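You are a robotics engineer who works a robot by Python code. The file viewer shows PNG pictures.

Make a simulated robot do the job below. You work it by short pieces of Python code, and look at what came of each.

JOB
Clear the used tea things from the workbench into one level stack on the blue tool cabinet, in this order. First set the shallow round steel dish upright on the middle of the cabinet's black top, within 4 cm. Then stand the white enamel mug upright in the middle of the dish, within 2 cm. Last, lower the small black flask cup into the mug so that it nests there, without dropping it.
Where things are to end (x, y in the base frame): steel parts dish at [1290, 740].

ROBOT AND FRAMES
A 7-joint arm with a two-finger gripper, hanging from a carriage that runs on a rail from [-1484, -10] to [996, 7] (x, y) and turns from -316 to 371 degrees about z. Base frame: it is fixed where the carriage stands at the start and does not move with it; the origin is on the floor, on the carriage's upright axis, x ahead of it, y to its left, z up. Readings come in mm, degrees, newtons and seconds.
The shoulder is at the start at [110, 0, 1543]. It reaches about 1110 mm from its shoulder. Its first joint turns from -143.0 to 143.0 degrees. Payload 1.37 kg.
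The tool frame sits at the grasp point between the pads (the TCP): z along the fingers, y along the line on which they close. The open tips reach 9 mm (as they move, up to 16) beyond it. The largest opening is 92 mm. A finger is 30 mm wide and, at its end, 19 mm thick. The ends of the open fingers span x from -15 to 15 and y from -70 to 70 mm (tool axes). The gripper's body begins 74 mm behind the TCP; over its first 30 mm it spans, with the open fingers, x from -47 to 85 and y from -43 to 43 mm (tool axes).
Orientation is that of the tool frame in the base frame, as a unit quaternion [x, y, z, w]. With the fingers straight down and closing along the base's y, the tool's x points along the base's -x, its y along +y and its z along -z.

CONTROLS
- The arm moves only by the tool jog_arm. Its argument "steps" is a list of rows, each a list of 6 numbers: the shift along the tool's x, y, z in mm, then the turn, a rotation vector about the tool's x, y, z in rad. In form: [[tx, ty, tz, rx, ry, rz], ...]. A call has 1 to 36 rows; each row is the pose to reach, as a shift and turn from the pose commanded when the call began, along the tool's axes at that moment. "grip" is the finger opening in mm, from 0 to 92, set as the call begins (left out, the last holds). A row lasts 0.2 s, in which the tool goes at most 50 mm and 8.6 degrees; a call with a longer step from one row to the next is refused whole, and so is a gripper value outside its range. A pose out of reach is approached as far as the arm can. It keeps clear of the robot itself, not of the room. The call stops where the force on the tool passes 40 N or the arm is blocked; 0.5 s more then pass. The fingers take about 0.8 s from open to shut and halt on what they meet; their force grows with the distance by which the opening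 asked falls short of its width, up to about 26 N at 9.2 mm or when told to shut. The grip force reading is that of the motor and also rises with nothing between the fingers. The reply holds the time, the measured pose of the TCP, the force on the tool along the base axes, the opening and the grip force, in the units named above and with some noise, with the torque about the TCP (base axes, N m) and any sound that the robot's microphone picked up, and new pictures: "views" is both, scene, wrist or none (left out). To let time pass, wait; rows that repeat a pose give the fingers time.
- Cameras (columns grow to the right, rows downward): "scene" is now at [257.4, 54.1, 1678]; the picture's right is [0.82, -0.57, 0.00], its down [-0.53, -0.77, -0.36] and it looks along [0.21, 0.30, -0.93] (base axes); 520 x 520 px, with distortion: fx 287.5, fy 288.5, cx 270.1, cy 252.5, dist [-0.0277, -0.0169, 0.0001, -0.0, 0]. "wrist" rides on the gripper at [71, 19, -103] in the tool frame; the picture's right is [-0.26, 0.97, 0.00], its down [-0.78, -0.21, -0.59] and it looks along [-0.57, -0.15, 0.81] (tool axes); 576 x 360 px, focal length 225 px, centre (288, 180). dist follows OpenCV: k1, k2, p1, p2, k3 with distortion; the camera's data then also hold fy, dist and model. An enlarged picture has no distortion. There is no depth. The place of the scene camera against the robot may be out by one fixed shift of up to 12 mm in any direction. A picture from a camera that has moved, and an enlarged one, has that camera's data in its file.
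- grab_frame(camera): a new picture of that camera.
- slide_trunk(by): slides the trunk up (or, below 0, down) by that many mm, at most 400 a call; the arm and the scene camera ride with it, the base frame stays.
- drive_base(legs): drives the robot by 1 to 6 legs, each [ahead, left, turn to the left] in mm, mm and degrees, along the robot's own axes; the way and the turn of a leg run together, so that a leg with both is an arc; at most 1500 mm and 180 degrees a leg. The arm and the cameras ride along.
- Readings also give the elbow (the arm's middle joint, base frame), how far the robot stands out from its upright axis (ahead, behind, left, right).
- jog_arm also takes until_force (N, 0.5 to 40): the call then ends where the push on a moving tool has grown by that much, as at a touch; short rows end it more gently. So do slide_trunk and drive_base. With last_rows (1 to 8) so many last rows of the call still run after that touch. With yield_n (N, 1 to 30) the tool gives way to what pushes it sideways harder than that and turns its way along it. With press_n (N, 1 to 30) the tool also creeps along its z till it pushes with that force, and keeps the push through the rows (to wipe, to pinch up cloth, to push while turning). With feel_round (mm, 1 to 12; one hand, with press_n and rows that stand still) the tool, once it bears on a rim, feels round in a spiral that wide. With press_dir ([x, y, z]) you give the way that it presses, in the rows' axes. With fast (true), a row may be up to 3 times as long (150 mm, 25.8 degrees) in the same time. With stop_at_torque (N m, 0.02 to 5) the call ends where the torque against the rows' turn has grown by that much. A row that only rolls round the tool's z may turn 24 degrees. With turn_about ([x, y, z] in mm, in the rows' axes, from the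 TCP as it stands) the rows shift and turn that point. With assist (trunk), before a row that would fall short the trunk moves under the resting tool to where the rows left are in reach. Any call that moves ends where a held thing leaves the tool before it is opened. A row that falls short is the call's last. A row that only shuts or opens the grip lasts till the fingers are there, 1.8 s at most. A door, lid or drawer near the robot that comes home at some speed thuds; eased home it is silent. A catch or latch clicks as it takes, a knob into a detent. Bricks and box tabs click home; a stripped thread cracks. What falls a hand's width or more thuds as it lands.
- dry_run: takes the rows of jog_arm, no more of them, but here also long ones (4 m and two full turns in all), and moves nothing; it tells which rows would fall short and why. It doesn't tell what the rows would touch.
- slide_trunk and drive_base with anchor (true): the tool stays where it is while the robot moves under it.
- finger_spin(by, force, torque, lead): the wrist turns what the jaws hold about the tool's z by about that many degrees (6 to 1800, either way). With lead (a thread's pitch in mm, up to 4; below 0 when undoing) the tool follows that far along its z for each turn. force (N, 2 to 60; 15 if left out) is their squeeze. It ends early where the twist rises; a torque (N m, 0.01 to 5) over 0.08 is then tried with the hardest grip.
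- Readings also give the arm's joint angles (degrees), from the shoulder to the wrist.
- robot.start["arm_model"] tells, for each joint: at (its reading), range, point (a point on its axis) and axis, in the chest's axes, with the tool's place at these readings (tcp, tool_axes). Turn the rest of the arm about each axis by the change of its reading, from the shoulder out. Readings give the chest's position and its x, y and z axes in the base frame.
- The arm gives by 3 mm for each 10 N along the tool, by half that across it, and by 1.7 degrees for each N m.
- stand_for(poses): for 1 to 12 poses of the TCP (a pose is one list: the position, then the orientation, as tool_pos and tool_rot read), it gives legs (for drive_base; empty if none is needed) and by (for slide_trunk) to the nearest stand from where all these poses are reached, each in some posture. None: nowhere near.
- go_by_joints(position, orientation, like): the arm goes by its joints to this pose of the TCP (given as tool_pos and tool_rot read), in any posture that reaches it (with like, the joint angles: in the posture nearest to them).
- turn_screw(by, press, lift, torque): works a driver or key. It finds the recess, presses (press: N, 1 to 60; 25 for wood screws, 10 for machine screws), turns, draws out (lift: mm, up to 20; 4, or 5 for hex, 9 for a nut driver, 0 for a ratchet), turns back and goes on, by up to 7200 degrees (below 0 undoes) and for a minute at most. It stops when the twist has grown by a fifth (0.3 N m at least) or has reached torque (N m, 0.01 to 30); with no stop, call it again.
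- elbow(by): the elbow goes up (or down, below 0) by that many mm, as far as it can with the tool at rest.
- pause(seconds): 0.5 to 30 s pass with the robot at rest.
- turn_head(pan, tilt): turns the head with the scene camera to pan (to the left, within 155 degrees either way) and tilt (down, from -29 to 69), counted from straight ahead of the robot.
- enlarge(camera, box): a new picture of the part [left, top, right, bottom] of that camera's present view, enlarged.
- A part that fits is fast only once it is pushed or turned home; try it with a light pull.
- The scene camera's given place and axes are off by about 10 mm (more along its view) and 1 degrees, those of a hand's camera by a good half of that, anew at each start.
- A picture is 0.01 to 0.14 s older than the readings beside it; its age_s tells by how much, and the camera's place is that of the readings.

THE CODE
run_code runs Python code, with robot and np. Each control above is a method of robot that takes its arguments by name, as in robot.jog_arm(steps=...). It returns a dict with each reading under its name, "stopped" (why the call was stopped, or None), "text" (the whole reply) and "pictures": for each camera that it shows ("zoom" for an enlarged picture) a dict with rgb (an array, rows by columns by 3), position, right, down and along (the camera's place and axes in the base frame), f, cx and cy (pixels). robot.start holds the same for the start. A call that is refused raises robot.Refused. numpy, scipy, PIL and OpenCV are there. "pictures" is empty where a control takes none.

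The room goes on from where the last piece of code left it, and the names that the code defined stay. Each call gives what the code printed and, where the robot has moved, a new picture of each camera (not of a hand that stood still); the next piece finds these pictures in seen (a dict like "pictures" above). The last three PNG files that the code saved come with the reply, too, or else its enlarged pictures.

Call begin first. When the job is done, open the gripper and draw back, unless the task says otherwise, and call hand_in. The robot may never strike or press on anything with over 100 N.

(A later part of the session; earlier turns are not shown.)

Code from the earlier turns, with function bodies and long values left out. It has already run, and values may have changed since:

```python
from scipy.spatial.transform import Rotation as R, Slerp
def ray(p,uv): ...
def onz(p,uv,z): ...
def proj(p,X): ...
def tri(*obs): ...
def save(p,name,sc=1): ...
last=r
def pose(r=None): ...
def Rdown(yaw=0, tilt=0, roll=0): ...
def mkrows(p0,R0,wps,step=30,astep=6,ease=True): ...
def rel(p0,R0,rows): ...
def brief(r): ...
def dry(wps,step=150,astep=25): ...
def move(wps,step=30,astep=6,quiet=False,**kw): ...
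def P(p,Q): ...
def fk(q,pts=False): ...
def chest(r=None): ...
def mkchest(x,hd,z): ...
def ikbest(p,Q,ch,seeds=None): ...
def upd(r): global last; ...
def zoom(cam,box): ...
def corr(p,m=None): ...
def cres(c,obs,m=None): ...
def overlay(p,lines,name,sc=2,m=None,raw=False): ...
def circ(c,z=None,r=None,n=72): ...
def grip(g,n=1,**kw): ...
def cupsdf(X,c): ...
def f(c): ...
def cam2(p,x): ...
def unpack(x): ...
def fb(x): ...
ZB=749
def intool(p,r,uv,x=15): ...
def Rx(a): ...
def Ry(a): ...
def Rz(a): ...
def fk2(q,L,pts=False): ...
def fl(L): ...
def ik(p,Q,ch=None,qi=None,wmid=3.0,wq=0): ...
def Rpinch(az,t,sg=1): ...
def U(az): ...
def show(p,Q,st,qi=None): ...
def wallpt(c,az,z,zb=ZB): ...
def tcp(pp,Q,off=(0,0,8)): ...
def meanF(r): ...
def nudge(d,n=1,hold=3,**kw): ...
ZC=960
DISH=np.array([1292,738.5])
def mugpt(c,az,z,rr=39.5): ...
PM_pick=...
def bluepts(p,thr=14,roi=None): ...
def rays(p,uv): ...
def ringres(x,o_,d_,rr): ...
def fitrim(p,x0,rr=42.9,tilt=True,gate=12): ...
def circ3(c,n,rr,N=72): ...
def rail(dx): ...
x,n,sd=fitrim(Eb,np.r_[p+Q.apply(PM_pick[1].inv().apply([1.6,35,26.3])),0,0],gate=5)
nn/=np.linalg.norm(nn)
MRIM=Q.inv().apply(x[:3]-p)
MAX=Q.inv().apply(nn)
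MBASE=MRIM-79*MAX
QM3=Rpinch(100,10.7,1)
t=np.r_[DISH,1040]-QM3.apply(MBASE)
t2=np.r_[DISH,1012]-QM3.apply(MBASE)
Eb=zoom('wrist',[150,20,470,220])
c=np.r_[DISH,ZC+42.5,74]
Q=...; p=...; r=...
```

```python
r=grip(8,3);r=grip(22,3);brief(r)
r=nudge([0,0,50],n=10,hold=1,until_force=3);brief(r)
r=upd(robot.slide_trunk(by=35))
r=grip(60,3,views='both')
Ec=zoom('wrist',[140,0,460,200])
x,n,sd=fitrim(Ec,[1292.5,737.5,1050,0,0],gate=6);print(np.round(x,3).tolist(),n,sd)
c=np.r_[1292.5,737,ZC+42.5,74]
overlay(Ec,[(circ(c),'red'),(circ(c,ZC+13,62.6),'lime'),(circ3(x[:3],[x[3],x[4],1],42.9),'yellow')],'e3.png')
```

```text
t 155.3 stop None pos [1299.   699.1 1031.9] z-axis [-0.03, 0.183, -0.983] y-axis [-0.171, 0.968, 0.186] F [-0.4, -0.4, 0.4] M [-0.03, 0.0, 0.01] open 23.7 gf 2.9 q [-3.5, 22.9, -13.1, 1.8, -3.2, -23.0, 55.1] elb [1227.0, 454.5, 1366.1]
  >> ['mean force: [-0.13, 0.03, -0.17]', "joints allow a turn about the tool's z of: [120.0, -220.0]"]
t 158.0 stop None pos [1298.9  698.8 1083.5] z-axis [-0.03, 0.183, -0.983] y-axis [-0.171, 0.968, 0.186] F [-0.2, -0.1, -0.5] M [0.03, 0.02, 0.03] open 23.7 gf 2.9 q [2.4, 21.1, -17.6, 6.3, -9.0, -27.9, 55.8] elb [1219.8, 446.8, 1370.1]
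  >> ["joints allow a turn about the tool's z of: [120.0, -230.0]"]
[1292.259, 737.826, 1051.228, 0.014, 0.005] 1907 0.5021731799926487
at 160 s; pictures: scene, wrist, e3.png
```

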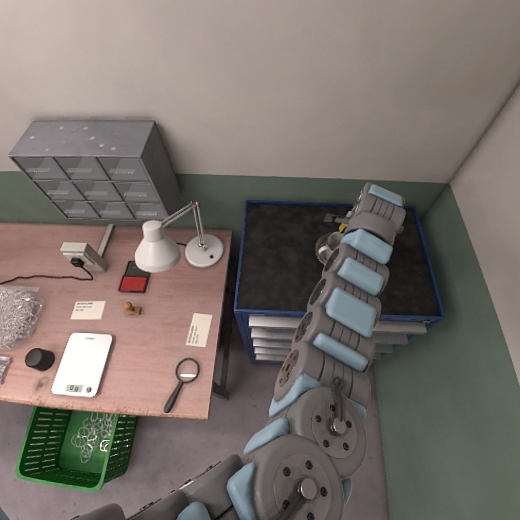

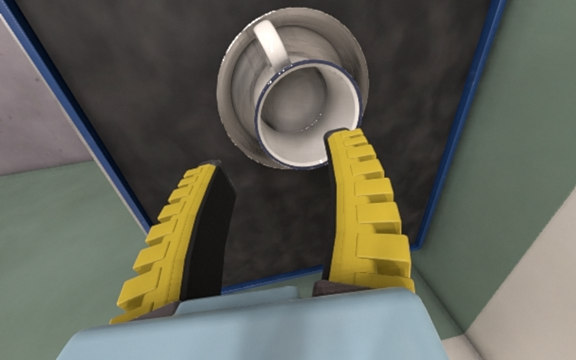

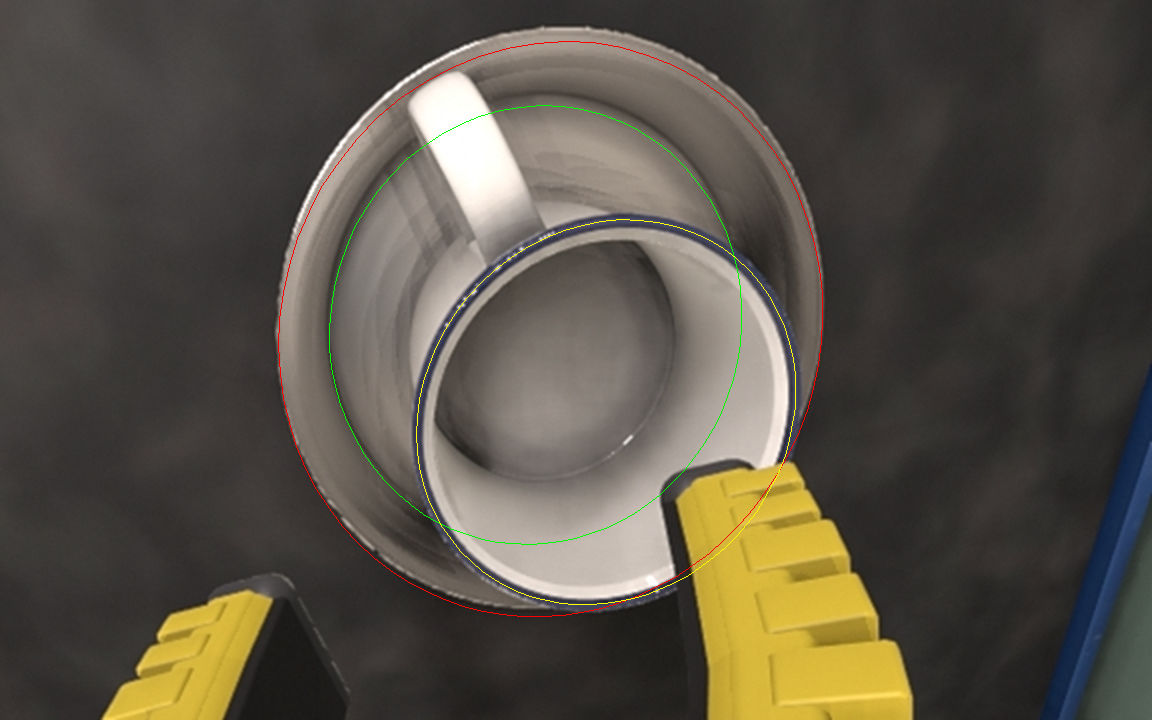

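```python
MUG=x[:3].copy()
r=move([((1283,640,1125),Rpinch(120,11,1))],step=20)
r=upd(robot.drive_base(legs=[[0,0,-12]]))
r=upd(robot.drive_base(legs=[rail(-185),[0,0,-last['robot x, y, heading'][2]]]))
r=upd(robot.drive_base(legs=[rail(-700)]));brief(r);print(r['robot x, y, heading'],r['chest position'])
def Rside(az,roll):
    z=U(az);x_=np.array([0,0,1.]);return R.from_matrix(np.stack([x_,np.cross(z,x_),z],1))*R.from_euler('z',roll,degrees=True)
for st in [(0,0,1300),(100,0,1300),(200,0,1300),(200,0,1400),(300,0,1400),(100,0,1200),(250,0,1250)]:
    for qi in ([20,20,-10,0,60,20,0],[20,10,-10,15,-60,-20,0],[20,20,-10,0,-120,-20,0]):
        q=show([600,248,782],Rside(90,0),st,qi)
```

```text
t 161.5 stop None pos [1285.3  640.5 1124.4] z-axis [-0.094, 0.168, -0.981] y-axis [-0.49, 0.85, 0.193] F [0.7, 0.1, -0.6] M [0.0, 0.01, 0.0] open 60.5 gf 2.2 q [13.9, 15.2, -26.1, 12.4, -24.8, -33.5, 27.4] elb [1185.2, 404.5, 1373.3]
  >> ["joints allow a turn about the tool's z of: [140.0, -210.0]"]
t 169.4 stop None pos [ 708.9  273.8 1124.1] z-axis [0.019, 0.186, -0.982] y-axis [0.118, 0.975, 0.187] F [-0.6, 0.3, -0.6] M [0.03, 0.02, 0.01] open 60.5 gf 2.1 q [13.9, 15.3, -26.0, 12.3, -24.6, -33.5, 27.6] elb [491.6, 146.8, 1372.8]
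[17.7, -2.0, -0.1] [19.3, 0.2, 1633.9]
(0, 0, 1300) [600 248 782] [ 49.   16.6 -21.2  -4.9  62.5 -26.6  44.1] 0.0 0.68 elb [ 370.  -95. 1005.] wr [583. -21. 799.]
(0, 0, 1300) [600 248 782] [ 49.   16.6 -21.2  -4.9  62.5 -26.6  44.1] 0.0 0.68 elb [ 370.  -95. 1005.] wr [583. -21. 799.]
(0, 0, 1300) [600 248 782] [-125.8  -13.5   22.6    1.8 -127.7  -27.7   51.8] 0.1 0.89 elb [342. -80. 980.] wr [580. -21. 798.]
(100, 0, 1300) [600 248 782] [ 77.9  15.2 -30.1 -12.1  50.7 -22.1  33.5] 0.1 0.84 elb [ 420. -148. 1018.] wr [589. -23. 799.]
(100, 0, 1300) [600 248 782] [-11.    3.3   9.9  16.6 110.5 -29.   77.8] 0.0 0.74 elb [293. -49. 882.] wr [574. -20. 788.]
(100, 0, 1300) [600 248 782] [-104.   -15.8   29.9   12.3 -126.4  -22.1   31.8] 0.0 0.83 elb [ 426. -148. 1022.] wr [589. -23. 799.]
(200, 0, 1300) [600 248 782] [102.6  11.8 -30.1 -17.   27.1 -19.1  33.8] 11.5 1.0 elb [ 447. -180.  991.] wr [602. -25. 787.]
(200, 0, 1300) [600 248 782] [-10.8  -2.1  10.9  21.4 113.7 -27.   79.5] 0.0 0.69 elb [302. -73. 879.] wr [576. -21. 786.]
(200, 0, 1300) [600 248 782] [-141.     1.4   12.7  -17.  -124.9  -39.    65.6] 61.8 1.0 elb [353.  75. 882.] wr [596.  -1. 731.]
(200, 0, 1400) [600 248 782] [ 82.1  10.8 -20.4 -11.8  29.5 -22.2  25.4] 0.1 0.81 elb [ 460. -142. 1046.] wr [591. -23. 800.]
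(200, 0, 1400) [600 248 782] [-12.8   0.2   8.1  14.3 110.3 -29.2  59.3] 0.0 0.75 elb [337. -48. 972.] wr [577. -20. 795.]
(200, 0, 1400) [600 248 782] [-140.5    1.3   10.   -15.8 -128.1  -38.5   57.7] 0.1 1.0 elb [344.  61. 975.] wr [572. -15. 800.]
(300, 0, 1400) [600 248 782] [ 90.1  11.9 -16.7 -17.   22.9 -18.4  14.7] 0.1 1.0 elb [ 518. -181. 1042.] wr [596. -24. 798.]
(300, 0, 1400) [600 248 782] [-14.7  -4.9   8.1  18.  113.3 -27.5  58. ] 0.0 0.71 elb [351. -69. 979.] wr [579. -21. 795.]
(300, 0, 1400) [600 248 782] [-141.     4.5    5.5  -17.  -121.2  -39.    51. ] 30.9 1.0 elb [378.  76. 974.] wr [575.  -8. 770.]
(100, 0, 1200) [600 248 782] [ 60.5  26.2 -36.  -17.   96.2 -26.4  16.8] 24.8 1.0 elb [ 500. -121. 1039.] wr [614. -23. 779.]
(100, 0, 1200) [600 248 782] [ -8.8   2.7  12.2  22.1 113.4 -27.3  96.7] 0.0 0.7 elb [286. -68. 787.] wr [575. -21. 779.]
(100, 0, 1200) [600 248 782] [ -64.6   -7.4   36.    15.1 -164.   -21.1   56.2] 23.3 1.0 elb [ 350. -152.  899.] wr [584. -21. 762.]
(250, 0, 1250) [600 248 782] [102.7  12.2 -30.9 -17.   26.6 -21.4  35.1] 63.7 1.0 elb [ 499. -182.  947.] wr [655. -27. 744.]
(250, 0, 1250) [600 248 782] [ -7.3  -5.   12.8  26.1 115.2 -25.5  87.9] 0.0 0.7 elb [302. -89. 840.] wr [577. -22. 783.]
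(250, 0, 1250) [600 248 782] [ -55.8  -12.2   36.    23.5 -155.2  -15.    34.9] 0.2 1.0 elb [ 445. -211.  968.] wr [592. -25. 793.]
at 169 s; pictures: scene, wrist
```

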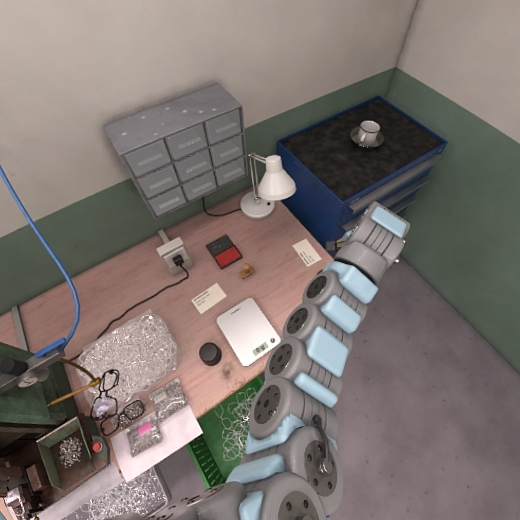

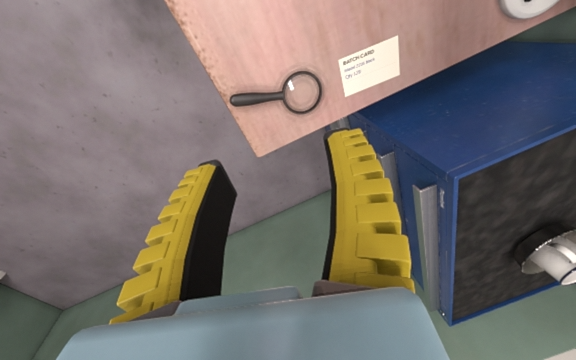

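```python
r=upd(robot.drive_base(legs=[rail(-390)]))
r=upd(robot.slide_trunk(by=-180));brief(r);print(r['robot x, y, heading'],r['chest position'])
CC=np.array([235.,353.5,0]);QC=Rdown(30)
wps=[(CC+[0,0,900],QC),(CC+[0,0,860],QC)]
d=dry(wps+[(CC+[0,0,790],QC)],step=30)
def cupov(p,c,z0,inv=True,name='e3.png',extra=[]):
    L=[(circ(np.r_[c[:2],z0,37.5]),'red'),(circ(np.r_[c[:2],z0+61,33.6]),'lime')] if inv else [(circ(np.r_[c[:2],z0+65.7,37.5]),'red'),(circ(np.r_[c[:2],z0+5,33.6]),'lime')]
    return overlay(p,L+extra,name)
if 'every' in d['text']:
    r=move(wps,grip=88,views='both')
    Ec=zoom('wrist',[140,30,428,210]);cupov(Ec,CC,ZB)
```

```text
t 174.8 stop None pos [318.6 271.2 944. ] z-axis [0.019, 0.186, -0.982] y-axis [0.118, 0.975, 0.187] F [0.6, 0.7, -0.9] M [0.01, 0.01, 0.0] open 60.5 gf 2.1 q [13.4, 15.3, -25.7, 12.4, -24.3, -33.6, 27.4] elb [102.7, 143.1, 1189.6]
[-369.8, -1.9, -0.2] [-371.4, -1.8, 1454.3]
every row is in reach
t 177.3 stop None pos [236.1 352.3 860.5] z-axis [0.003, 0.003, -1.0] y-axis [-0.495, 0.869, 0.001] F [0.2, -0.3, -0.8] M [0.01, 0.03, 0.02] open 88.5 gf 0.7 q [7.1, 17.5, -26.9, 4.6, -29.6, -28.2, 13.2] elb [73.9, 203.4, 1183.3]
  >> ["joints allow a turn about the tool's z of: [160.0, -190.0]"]
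at 177 s; pictures: scene, wrist, e3.png
```

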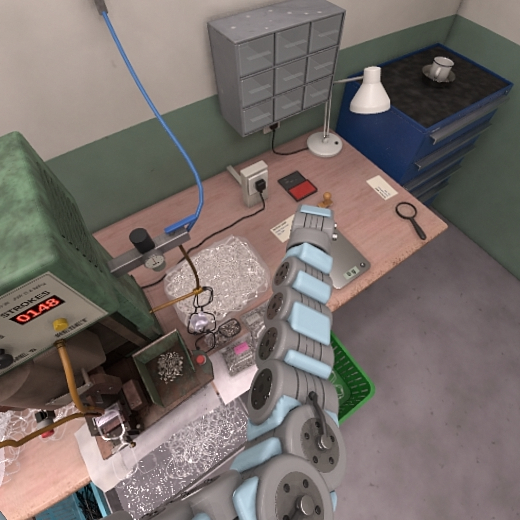

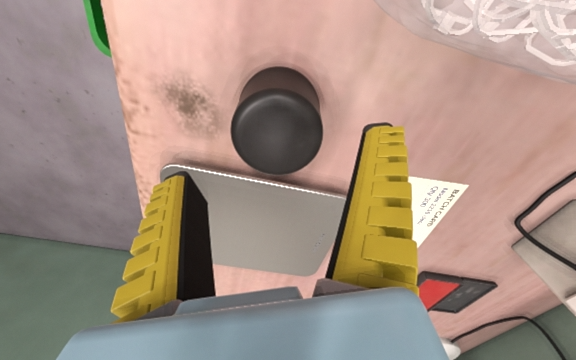

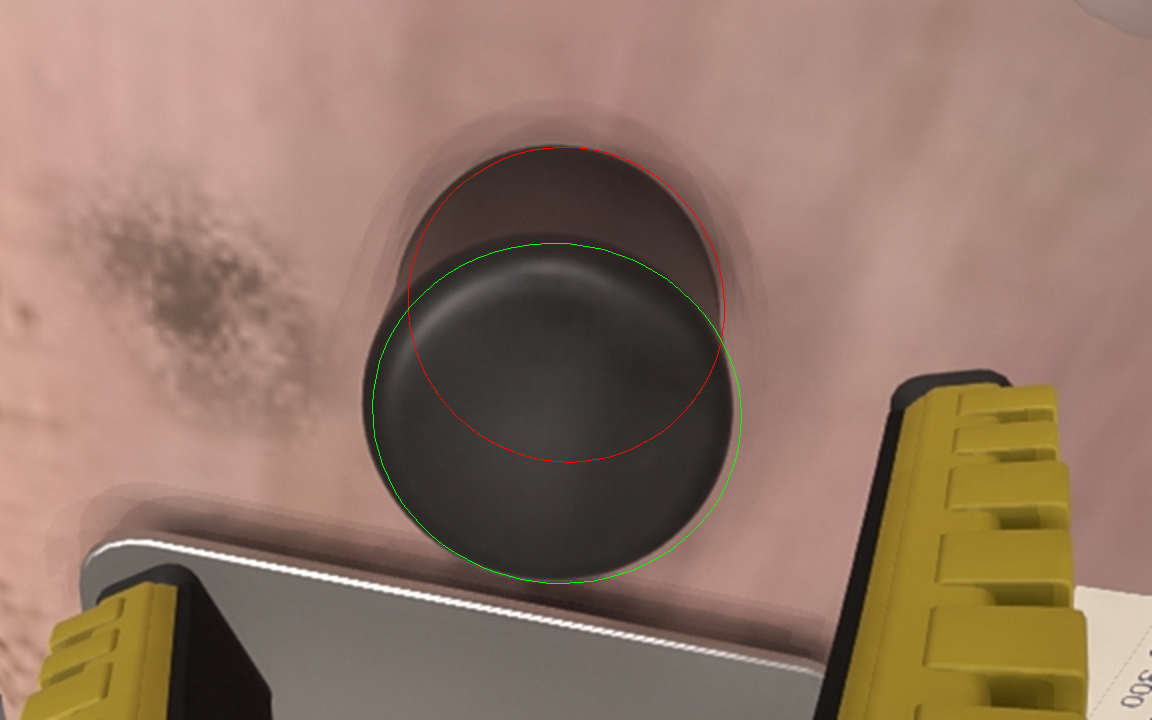

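```python
CC=np.array([235.2,352,0])
r=move([(CC+[0,0,796],QC)],step=8,until_force=3)
if not r['stopped']:
    r=grip(72,2);r=grip(52,4);brief(r)
    PC_pick=pose()
    r=nudge([0,0,15],n=4);r=upd(robot.pause(seconds=1));brief(r)
    Ec=zoom('wrist',[140,60,460,260]);p,Q=pose();d_=p-PC_pick[0];cupov(Ec,CC+d_,ZB+d_[2])
```

```text
t 180.6 stop None pos [233.8 353.5 796.6] z-axis [-0.001, 0.002, -1.0] y-axis [-0.502, 0.865, 0.002] F [-1.3, 0.3, 0.8] M [0.0, 0.01, 0.0] open 88.5 gf 0.3 q [-6.1, 19.2, -17.9, 2.0, -19.2, -23.8, 13.4] elb [86.1, 210.9, 1159.6]
  >> ["joints allow a turn about the tool's z of: [160.0, -180.0]"]
t 182.9 stop None pos [233.9 353.1 796.2] z-axis [-0.001, 0.002, -1.0] y-axis [-0.502, 0.865, 0.002] F [0.3, -0.3, 0.4] M [-0.03, -0.02, 0.01] open 73.2 gf 20.8 q [-6.2, 19.2, -17.8, 1.9, -19.1, -23.8, 13.3] elb [89.3, 214.5, 1159.0]
  >> ['mean force: [-0.15, -0.24, 0.0]', "joints allow a turn about the tool's z of: [160.0, -180.0]"]
t 185.5 stop None pos [234.4 353.3 810.4] z-axis [-0.001, 0.002, -1.0] y-axis [-0.502, 0.865, 0.002] F [0.3, -0.5, -0.1] M [-0.01, 0.01, 0.0] open 73.2 gf 20.7 q [-2.0, 18.8, -20.5, 2.6, -22.0, -24.9, 13.6] elb [85.2, 211.9, 1163.4]
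  >> ['mean force: [0.21, 0.05, -0.49]']
at 186 s; pictures: scene, wrist, e3.png
```

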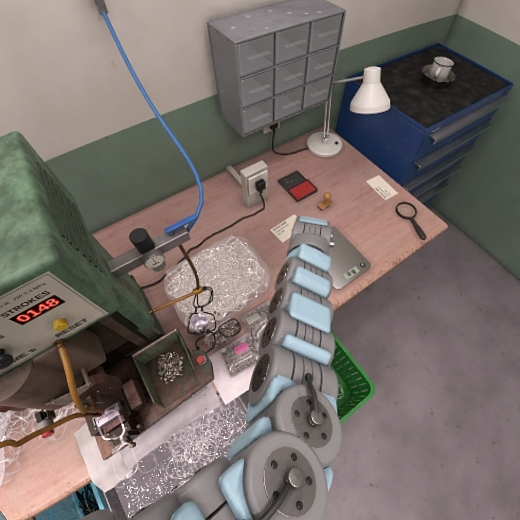

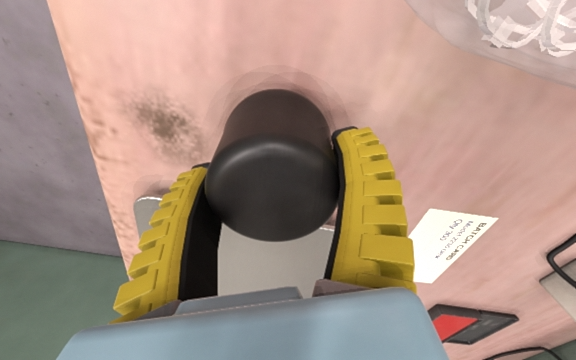

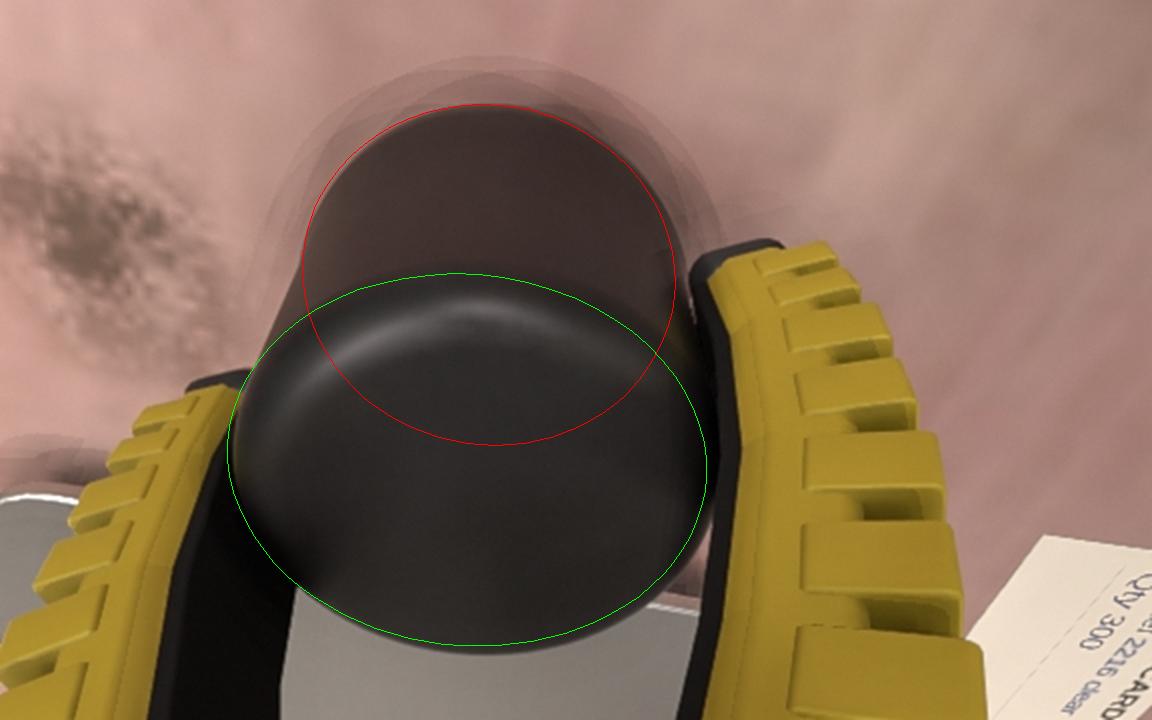

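```python
Wx=seen['wrist'];print([onz(corr(Wx),uv,ZB) for uv in [(47,2),(92,140),(128,255)]])
r=upd(robot.slide_trunk(by=55))
r=upd(robot.drive_base(legs=[rail(360)]));brief(r);print(r['robot x, y, heading'],r['chest position'])
wps=[((610,250,860),Rdown(20))]
d=dry(wps+[((610,245,796),Rdown(20))],step=30)
r=move(wps,step=15,views='both')
r=upd(robot.slide_trunk(by=-50,until_force=3));brief(r)
Ec=robot.grab_frame(camera='wrist')['pictures']['wrist']
overlay(Ec,[(np.array([[x_,y_,ZB] for x_ in np.arange(450,900,20)]),c_) for y_,c_ in((185,'red'),(195,'lime'))],'e3.png')
```

```text
[array([189.5, 206.6, 749. ]), array([278. , 210.5, 749. ]), array([431.8, 215.4, 749. ])]
t 189.2 stop None pos [592.4 355.5 865.4] z-axis [-0.001, 0.002, -1.0] y-axis [-0.502, 0.865, 0.002] F [0.4, -0.9, 0.3] M [0.02, 0.01, 0.0] open 73.2 gf 21.1 q [-2.2, 18.8, -20.4, 2.6, -22.0, -24.9, 13.6] elb [448.6, 213.5, 1216.9]
[-13.1, 1.4, 0.1] [-12.9, 0.2, 1509.6]
every row is in reach
t 191.4 stop None pos [610.  251.6 860.4] z-axis [0.004, -0.001, -1.0] y-axis [-0.341, 0.94, -0.003] F [0.6, 0.6, -1.3] M [0.01, 0.0, 0.01] open 73.2 gf 20.7 q [16.8, 12.1, -26.6, 8.0, -40.6, -28.2, 6.1] elb [412.4, 153.7, 1181.4]
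  >> ["joints allow a turn about the tool's z of: [170.0, -190.0]"]
t 195.0 stop None pos [609.9 251.6 810.4] z-axis [0.0, 0.0, -1.0] y-axis [-0.343, 0.939, 0.0] F [0.0, -0.2, 0.1] M [0.01, -0.01, -0.01] open 73.2 gf 20.5 q [17.5, 12.2, -26.9, 7.7, -40.9, -28.0, 6.5] elb [414.0, 156.8, 1135.0]
at 195 s; pictures: scene, wrist, e3.png
```

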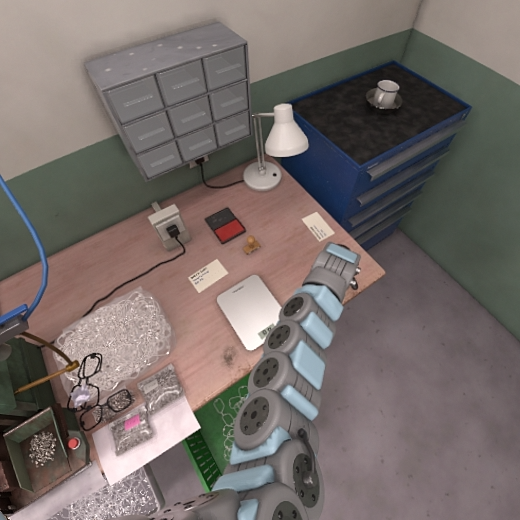

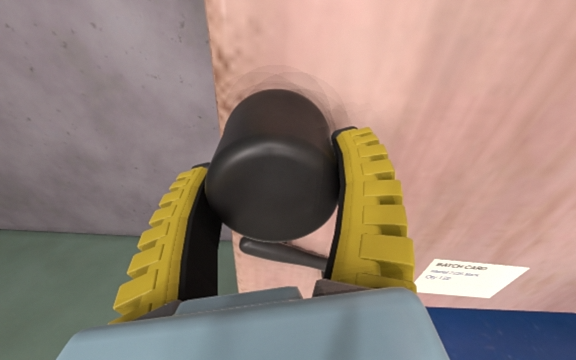

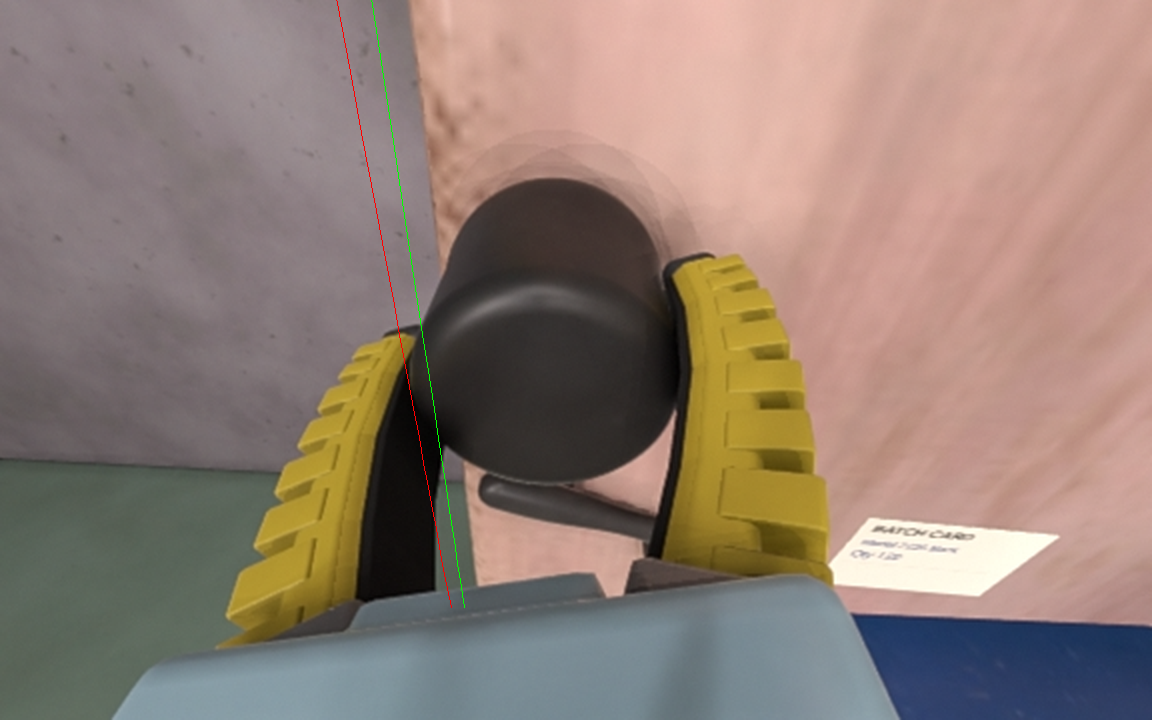

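```python
print([onz(corr(Ec),np.array(uv)/2,ZB) for uv in [(412,0),(440,260),(478,583)]])
p,Q=pose();COFF=PC_pick[1].inv().apply(np.r_[CC[:2],ZB]-PC_pick[0]);print(COFF)
foot=p+Q.apply(COFF)
r=nudge([0,263-foot[1],0],n=3,hold=1)
r=nudge([0,0,-11],n=5,hold=1,until_force=3);brief(r)
for i in range(10):
    r=nudge([0,0,-1],hold=1);r=upd(robot.pause(seconds=.6));F=meanF(r);p,Q=pose();print(p+Q.apply(COFF),F,r['moment'])
    if F[2]>0.3: break
```

```text
[array([532.6, 206.5, 749. ]), array([611.3, 206.2, 749. ]), array([853.4, 207.4, 749. ])]
[-0.5 -1.7 47.2]
t 197.4 stop None pos [610.6 264.3 799.5] z-axis [0.002, -0.002, -1.0] y-axis [-0.343, 0.939, -0.002] F [0.8, 0.2, 0.9] M [0.0, -0.02, 0.01] open 73.2 gf 20.5 q [14.7, 13.9, -25.1, 5.8, -35.8, -26.6, 11.0] elb [430.7, 156.8, 1138.0]
  >> ["joints allow a turn about the tool's z of: [160.0, -190.0]"]
[612.4 262.2 750. ] [ 0.2  0.2 -0.3] [0.01, 0.03, -0.02]
[611.7 262.9 750.1] [ 0.2 -0.2 -0.5] [-0.02, -0.01, -0.01]
[611.6 262.9 750.1] [ 0.2  0.1 -0.2] [-0.01, 0.0, 0.01]
[612.6 262.  750.1] [ 0.   0.2 -0.4] [0.0, -0.04, 0.0]
[612.5 262.5 748.2] [-0.9 -0.4  2.9] [0.08, 0.0, 0.04]
at 203 s; pictures: scene, wrist
```

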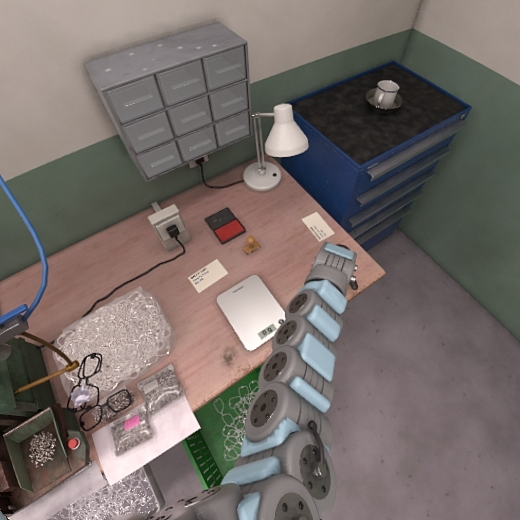

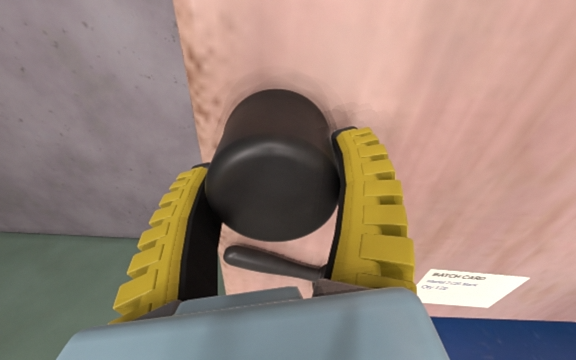

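```python
r=grip(75,2);r=grip(90,3)
r=nudge([0,0,70],n=8,hold=1,until_force=4);brief(r)
CC=np.array([612.5,262.5,0])
Ec=zoom('wrist',[140,30,428,210]);cupov(Ec,CC,ZB)
QS=Rside(90,0)
for st in [(-13,0,1458),(50,0,1400),(50,0,1330),(100,0,1350)]:
    for pt in ([612,130,900],[612,150,782],[612,270,782],[612,270,870]):
        q=show(pt,QS,st,[20,20,-10,0,60,20,0])
```

```text
t 207.7 stop None pos [611.8 264.1 865.9] z-axis [0.004, 0.003, -1.0] y-axis [-0.343, 0.939, 0.001] F [1.1, -0.5, -0.3] M [-0.01, 0.02, 0.0] open 89.6 gf 0.0 q [16.7, 11.2, -30.0, 10.6, -46.2, -31.2, 3.1] elb [404.9, 175.8, 1156.5]
  >> ["joints allow a turn about the tool's z of: [170.0, -200.0]"]
(-13, 0, 1458) [612 130 900] [ 14.3  17.    2.3  -1.1  79.6 -34.6  44.9] 9.2 0.89 elb [ 369.  -85. 1141.] wr [ 582. -134.  930.]
(-13, 0, 1458) [612 150 782] [ 11.8  14.7   2.2  -0.9  80.5 -31.   39. ] 72.5 0.79 elb [ 342.  -66. 1112.] wr [ 534. -102.  878.]
(-13, 0, 1458) [612 270 782] [ -2.4  14.5   2.1  -1.3  91.6 -28.2  38.3] 67.1 0.72 elb [ 348.   -4. 1110.] wr [540.   7. 872.]
(-13, 0, 1458) [612 270 870] [ -1.8  16.    2.3  -1.4  90.9 -30.4  42.6] 16.6 0.78 elb [ 370.   -6. 1129.] wr [578.   3. 906.]
(50, 0, 1400) [612 130 900] [ 69.3  18.9 -24.8  -8.6  56.  -28.2  39.9] 0.0 0.72 elb [ 391. -182. 1140.] wr [ 596. -139.  920.]
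(50, 0, 1400) [612 150 782] [ 13.8  14.4   2.3  -0.8  78.9 -34.   38.1] 9.3 0.87 elb [ 399.  -74. 1051.] wr [ 586. -114.  815.]
(50, 0, 1400) [612 270 782] [ -1.5  14.1   2.1  -1.2  90.8 -31.   37.4] 2.9 0.79 elb [ 405.   -7. 1047.] wr [593.   3. 807.]
(50, 0, 1400) [612 270 870] [ 56.3  15.6 -24.2  -7.   58.8 -24.6  39.1] 0.0 0.67 elb [ 406.  -99. 1103.] wr [598.  -0. 887.]
(50, 0, 1330) [612 130 900] [ 74.4  24.3 -32.9 -12.5  73.4 -27.4  35.3] 0.1 0.92 elb [ 406. -196. 1146.] wr [ 598. -139.  920.]
(50, 0, 1330) [612 150 782] [ 57.7  16.7 -18.5  -5.8  54.9 -29.3  39.4] 0.0 0.75 elb [ 395. -148. 1029.] wr [ 595. -118.  802.]
(50, 0, 1330) [612 270 782] [ 52.   14.8 -21.7  -5.6  58.2 -25.5  39.7] 0.0 0.65 elb [ 402.  -88. 1018.] wr [597.   0. 800.]
(50, 0, 1330) [612 270 870] [ 63.6  20.3 -32.4 -11.5  74.4 -22.9  33.9] 0.1 0.9 elb [ 426. -124. 1104.] wr [600.  -1. 887.]
(100, 0, 1350) [612 130 900] [ 79.7  24.1 -34.7 -14.8  72.7 -26.7  27.4] 0.2 0.96 elb [ 440. -206. 1166.] wr [ 601. -139.  921.]
(100, 0, 1350) [612 150 782] [ 68.9  15.5 -20.9  -7.8  46.2 -28.   35. ] 0.0 0.72 elb [ 415. -164. 1041.] wr [ 597. -119.  803.]
(100, 0, 1350) [612 270 782] [ 63.7  13.1 -23.5  -7.9  49.  -24.   34.9] 0.0 0.66 elb [ 425. -104. 1027.] wr [599.  -0. 800.]
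(100, 0, 1350) [612 270 870] [ 81.8  15.2 -34.6 -12.6  53.3 -20.9  37. ] 0.2 0.96 elb [ 422. -142. 1086.] wr [601.  -1. 885.]
at 208 s; pictures: scene, wrist, e3.png
```

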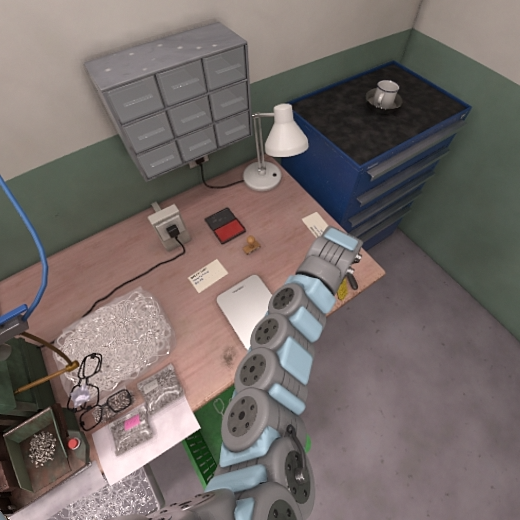

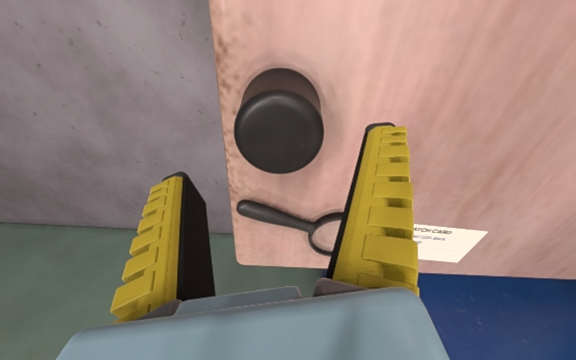

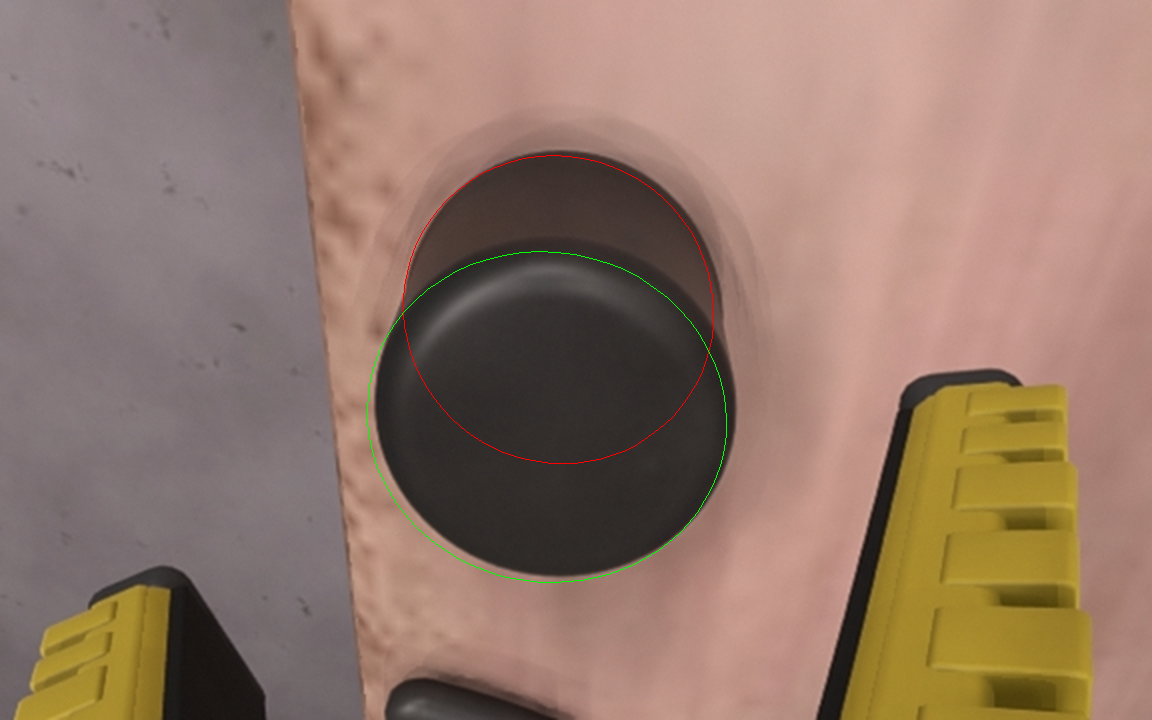

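```python
CC=np.array([611.3,263.6,0])
r=upd(robot.drive_base(legs=[rail(55)]))
wps=[((640,170,920),Rpinch(90,20,1)),((612,130,950),Rpinch(90,60,1)),((612,130,950),QS)]
d=dry(wps,step=50,astep=10)
if 'every' in d['text']:
    r=move(wps,views='both');print(r['chest position'])
```

```text
every row is in reach
t 219.8 stop None pos [612.2 128.1 949.1] z-axis [0.001, 1.0, -0.001] y-axis [1.0, -0.001, -0.003] F [0.3, -0.1, -0.3] M [0.03, -0.01, -0.01] open 89.6 gf 0.5 q [119.0, -0.6, -32.1, -1.7, -14.4, -36.2, 63.3] elb [407.6, -119.4, 1052.7]
  >> ["joints allow a turn about the tool's z of: [100.0, -230.0]"]
[41.7, 0.1, 1432.4]
at 220 s; pictures: scene, wrist
```

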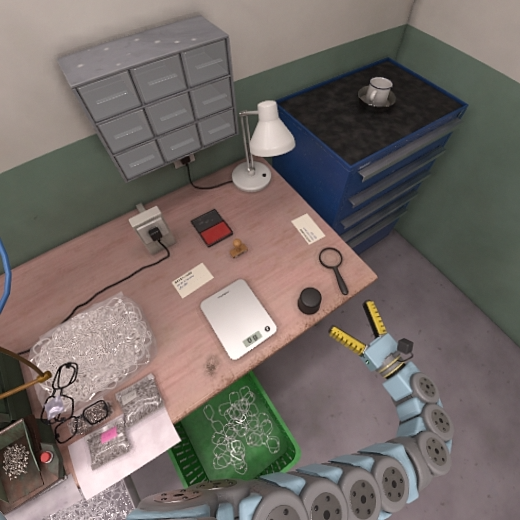

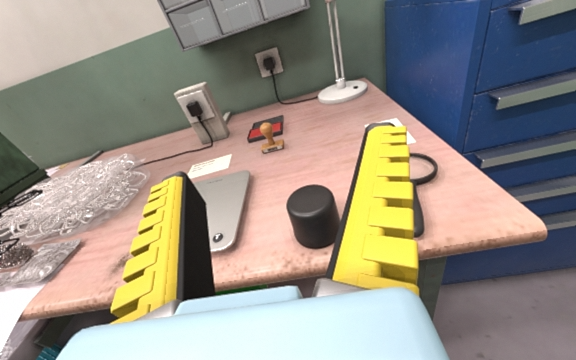

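```python
r=upd(robot.slide_trunk(by=-85));brief(r)
wps=[((611.3,150,790),QS),((611.3,200,783),QS)]
d=dry(wps+[((611.3,271,783),QS),((611.3,271,870),QS),((611.3,271,870),Rside(90,-90)),((611.3,271,870),Rside(90,-180)),((611.3,271,780),Rside(90,-180))],step=50,astep=15)
if 'every' in d['text']:
    r=move(wps,step=15,views='both');print(r['chest position'])
    Ec=zoom('wrist',[120,50,440,250]);cupov(Ec,CC,ZB,extra=[(np.array([[x_,207,ZB] for x_ in np.arange(500,720,20)]),'cyan')])
```

```text
t 221.4 stop None pos [612.  127.7 864.4] z-axis [0.001, 1.0, 0.001] y-axis [1.0, -0.001, -0.003] F [-0.1, -0.5, 0.1] M [0.0, 0.0, 0.03] open 89.6 gf 0.7 q [110.0, 1.4, -32.2, -0.2, -5.2, -36.4, 62.9] elb [409.3, -115.4, 969.3]
would fall short: row 21, 22, 23 (row 21: joint 4, 7 at its end (1 is at the shoulder); short by 1.0 mm and 22.0 degrees; another posture of the arm reaches the last pose; with assist the robot looks for a place from which the rows are in reach)
at 221 s; pictures: scene, wrist
```

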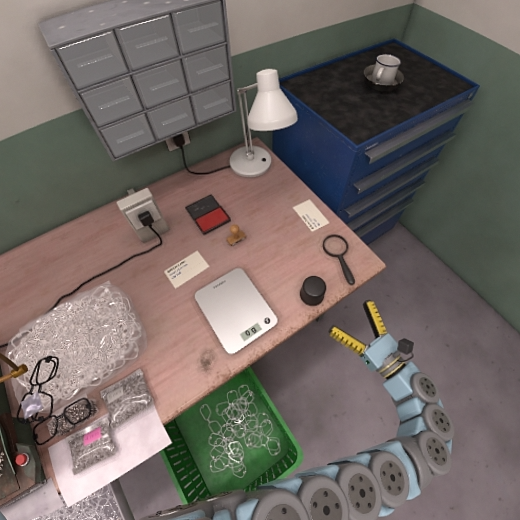

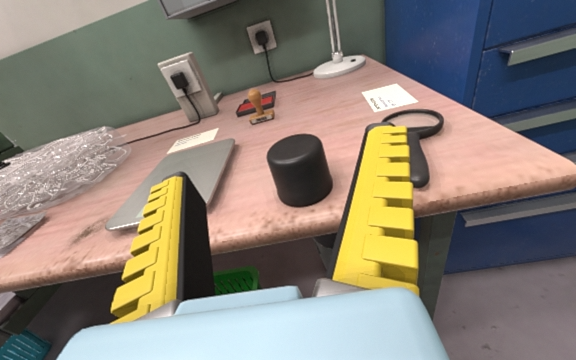

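```python
def rel(p0,R0,rows):
    out=[];prev=np.zeros(3)
    for p,Rr in rows:
        v=(R0.inv()*Rr).as_rotvec();n=np.linalg.norm(v)
        if n>1:
            v2=v*(1-2*np.pi/n)
            if np.linalg.norm(v2-prev)<np.linalg.norm(v-prev): v=v2
        prev=v;out.append(list(map(float,np.r_[R0.inv().apply(p-p0),v])))
    return out
d=dry(wps+[((611.3,271,783),QS),((611.3,271,870),QS),((611.3,271,870),Rside(90,-90)),((611.3,271,870),Rside(90,-180)),((611.3,271,780),Rside(90,-180))],step=50,astep=15)
d=dry(wps+[((611.3,271,783),QS)],step=50,astep=15)
if 'every' in d['text']:
    r=move(wps,step=15,views='both');print(r['chest position'])
    Ec=zoom('wrist',[120,50,440,250]);cupov(Ec,CC,ZB,extra=[(np.array([[x_,207,ZB] for x_ in np.arange(500,720,20)]),'cyan')])
```

```text
every row is in reach
every row is in reach
t 224.2 stop None pos [609.7 200.6 781. ] z-axis [-0.002, 1.0, 0.0] y-axis [1.0, 0.002, -0.002] F [-0.4, -0.5, 0.7] M [0.03, -0.03, -0.01] open 89.6 gf 0.1 q [54.3, 11.3, -17.7, 0.8, 47.6, -31.3, 49.9] elb [437.2, -92.9, 927.2]
  >> ["joints allow a turn about the tool's z of: [150.0, -230.0]"]
[43.1, 0.0, 1348.9]
at 224 s; pictures: scene, wrist, e3.png
```

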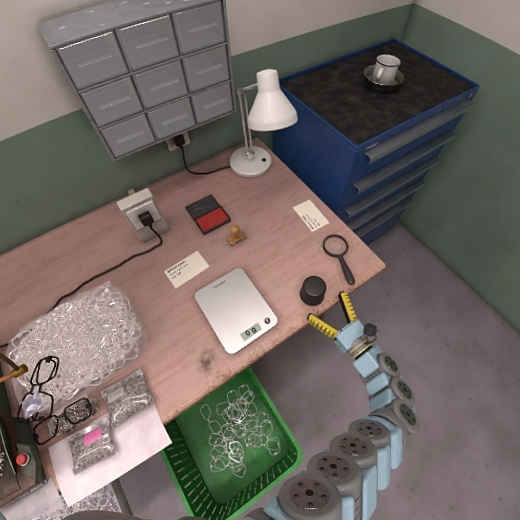

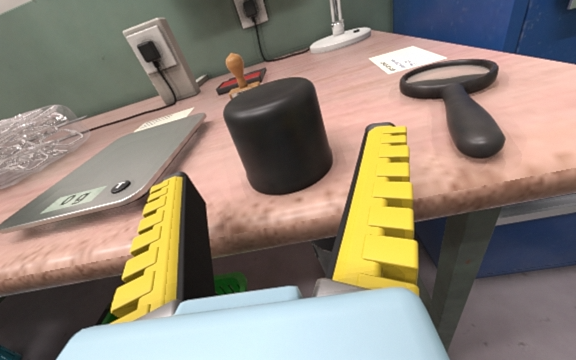

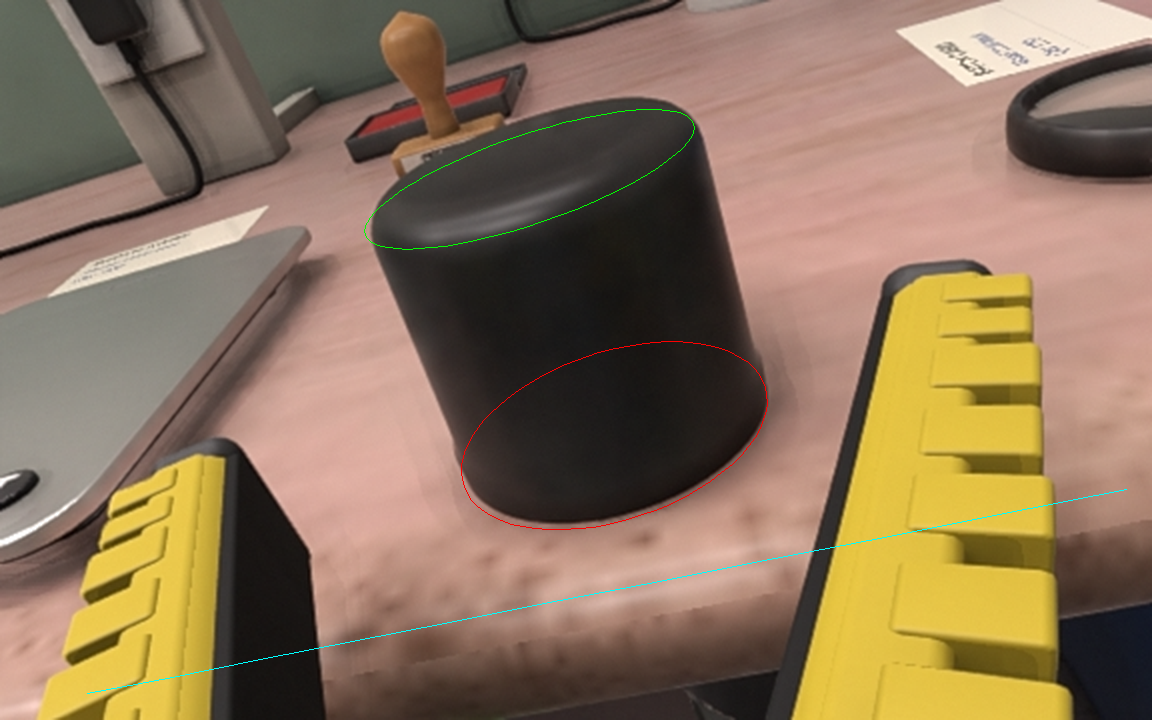

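```python
CC=np.array([611.8,264.0,0])
r=move([((611.8,272,782.5),QS)],step=6,until_force=3)
if not r['stopped']:
    r=grip(76,2);r=grip(54,5);brief(r)
    PS_pick=pose()
    r=nudge([0,0,10],n=4);r=upd(robot.pause(seconds=1));brief(r)
    Ec=zoom('wrist',[120,70,440,270]);p,Q=pose();d_=p-PS_pick[0];cupov(Ec,CC+d_,ZB+d_[2])
    save(zoom('scene',[270,240,370,340]),'s.png',1.5)
```

```text
t 227.8 stop None pos [613.  272.9 783.2] z-axis [0.002, 1.0, -0.002] y-axis [1.0, -0.002, -0.004] F [0.0, -0.2, -0.2] M [0.0, -0.03, -0.03] open 89.6 gf 0.5 q [47.0, 10.3, -18.3, 1.6, 50.4, -29.3, 51.2] elb [441.0, -41.2, 921.8]
  >> ["joints allow a turn about the tool's z of: [150.0, -230.0]"]
t 229.9 stop None pos [613.3 273.  783.4] z-axis [0.002, 1.0, -0.006] y-axis [1.0, -0.002, 0.004] F [0.3, -0.9, 0.1] M [0.03, -0.01, 0.01] open 74.5 gf 22.5 q [47.8, 10.2, -18.7, 1.5, 49.5, -29.2, 51.0] elb [441.2, -40.6, 921.3]
  >> ['mean force: [-0.04, -0.11, 0.15]', "joints allow a turn about the tool's z of: [150.0, -230.0]"]
t 232.4 stop None pos [614.3 272.9 794.3] z-axis [0.002, 1.0, -0.006] y-axis [1.0, -0.002, 0.004] F [0.2, 0.6, 0.5] M [-0.01, 0.0, -0.03] open 74.5 gf 22.3 q [53.4, 10.8, -21.0, -0.2, 46.9, -28.2, 50.0] elb [445.9, -49.7, 935.3]
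  >> ['mean force: [-0.02, -0.14, -0.63]']
at 232 s; pictures: scene, wrist, e3.png, s.png
```

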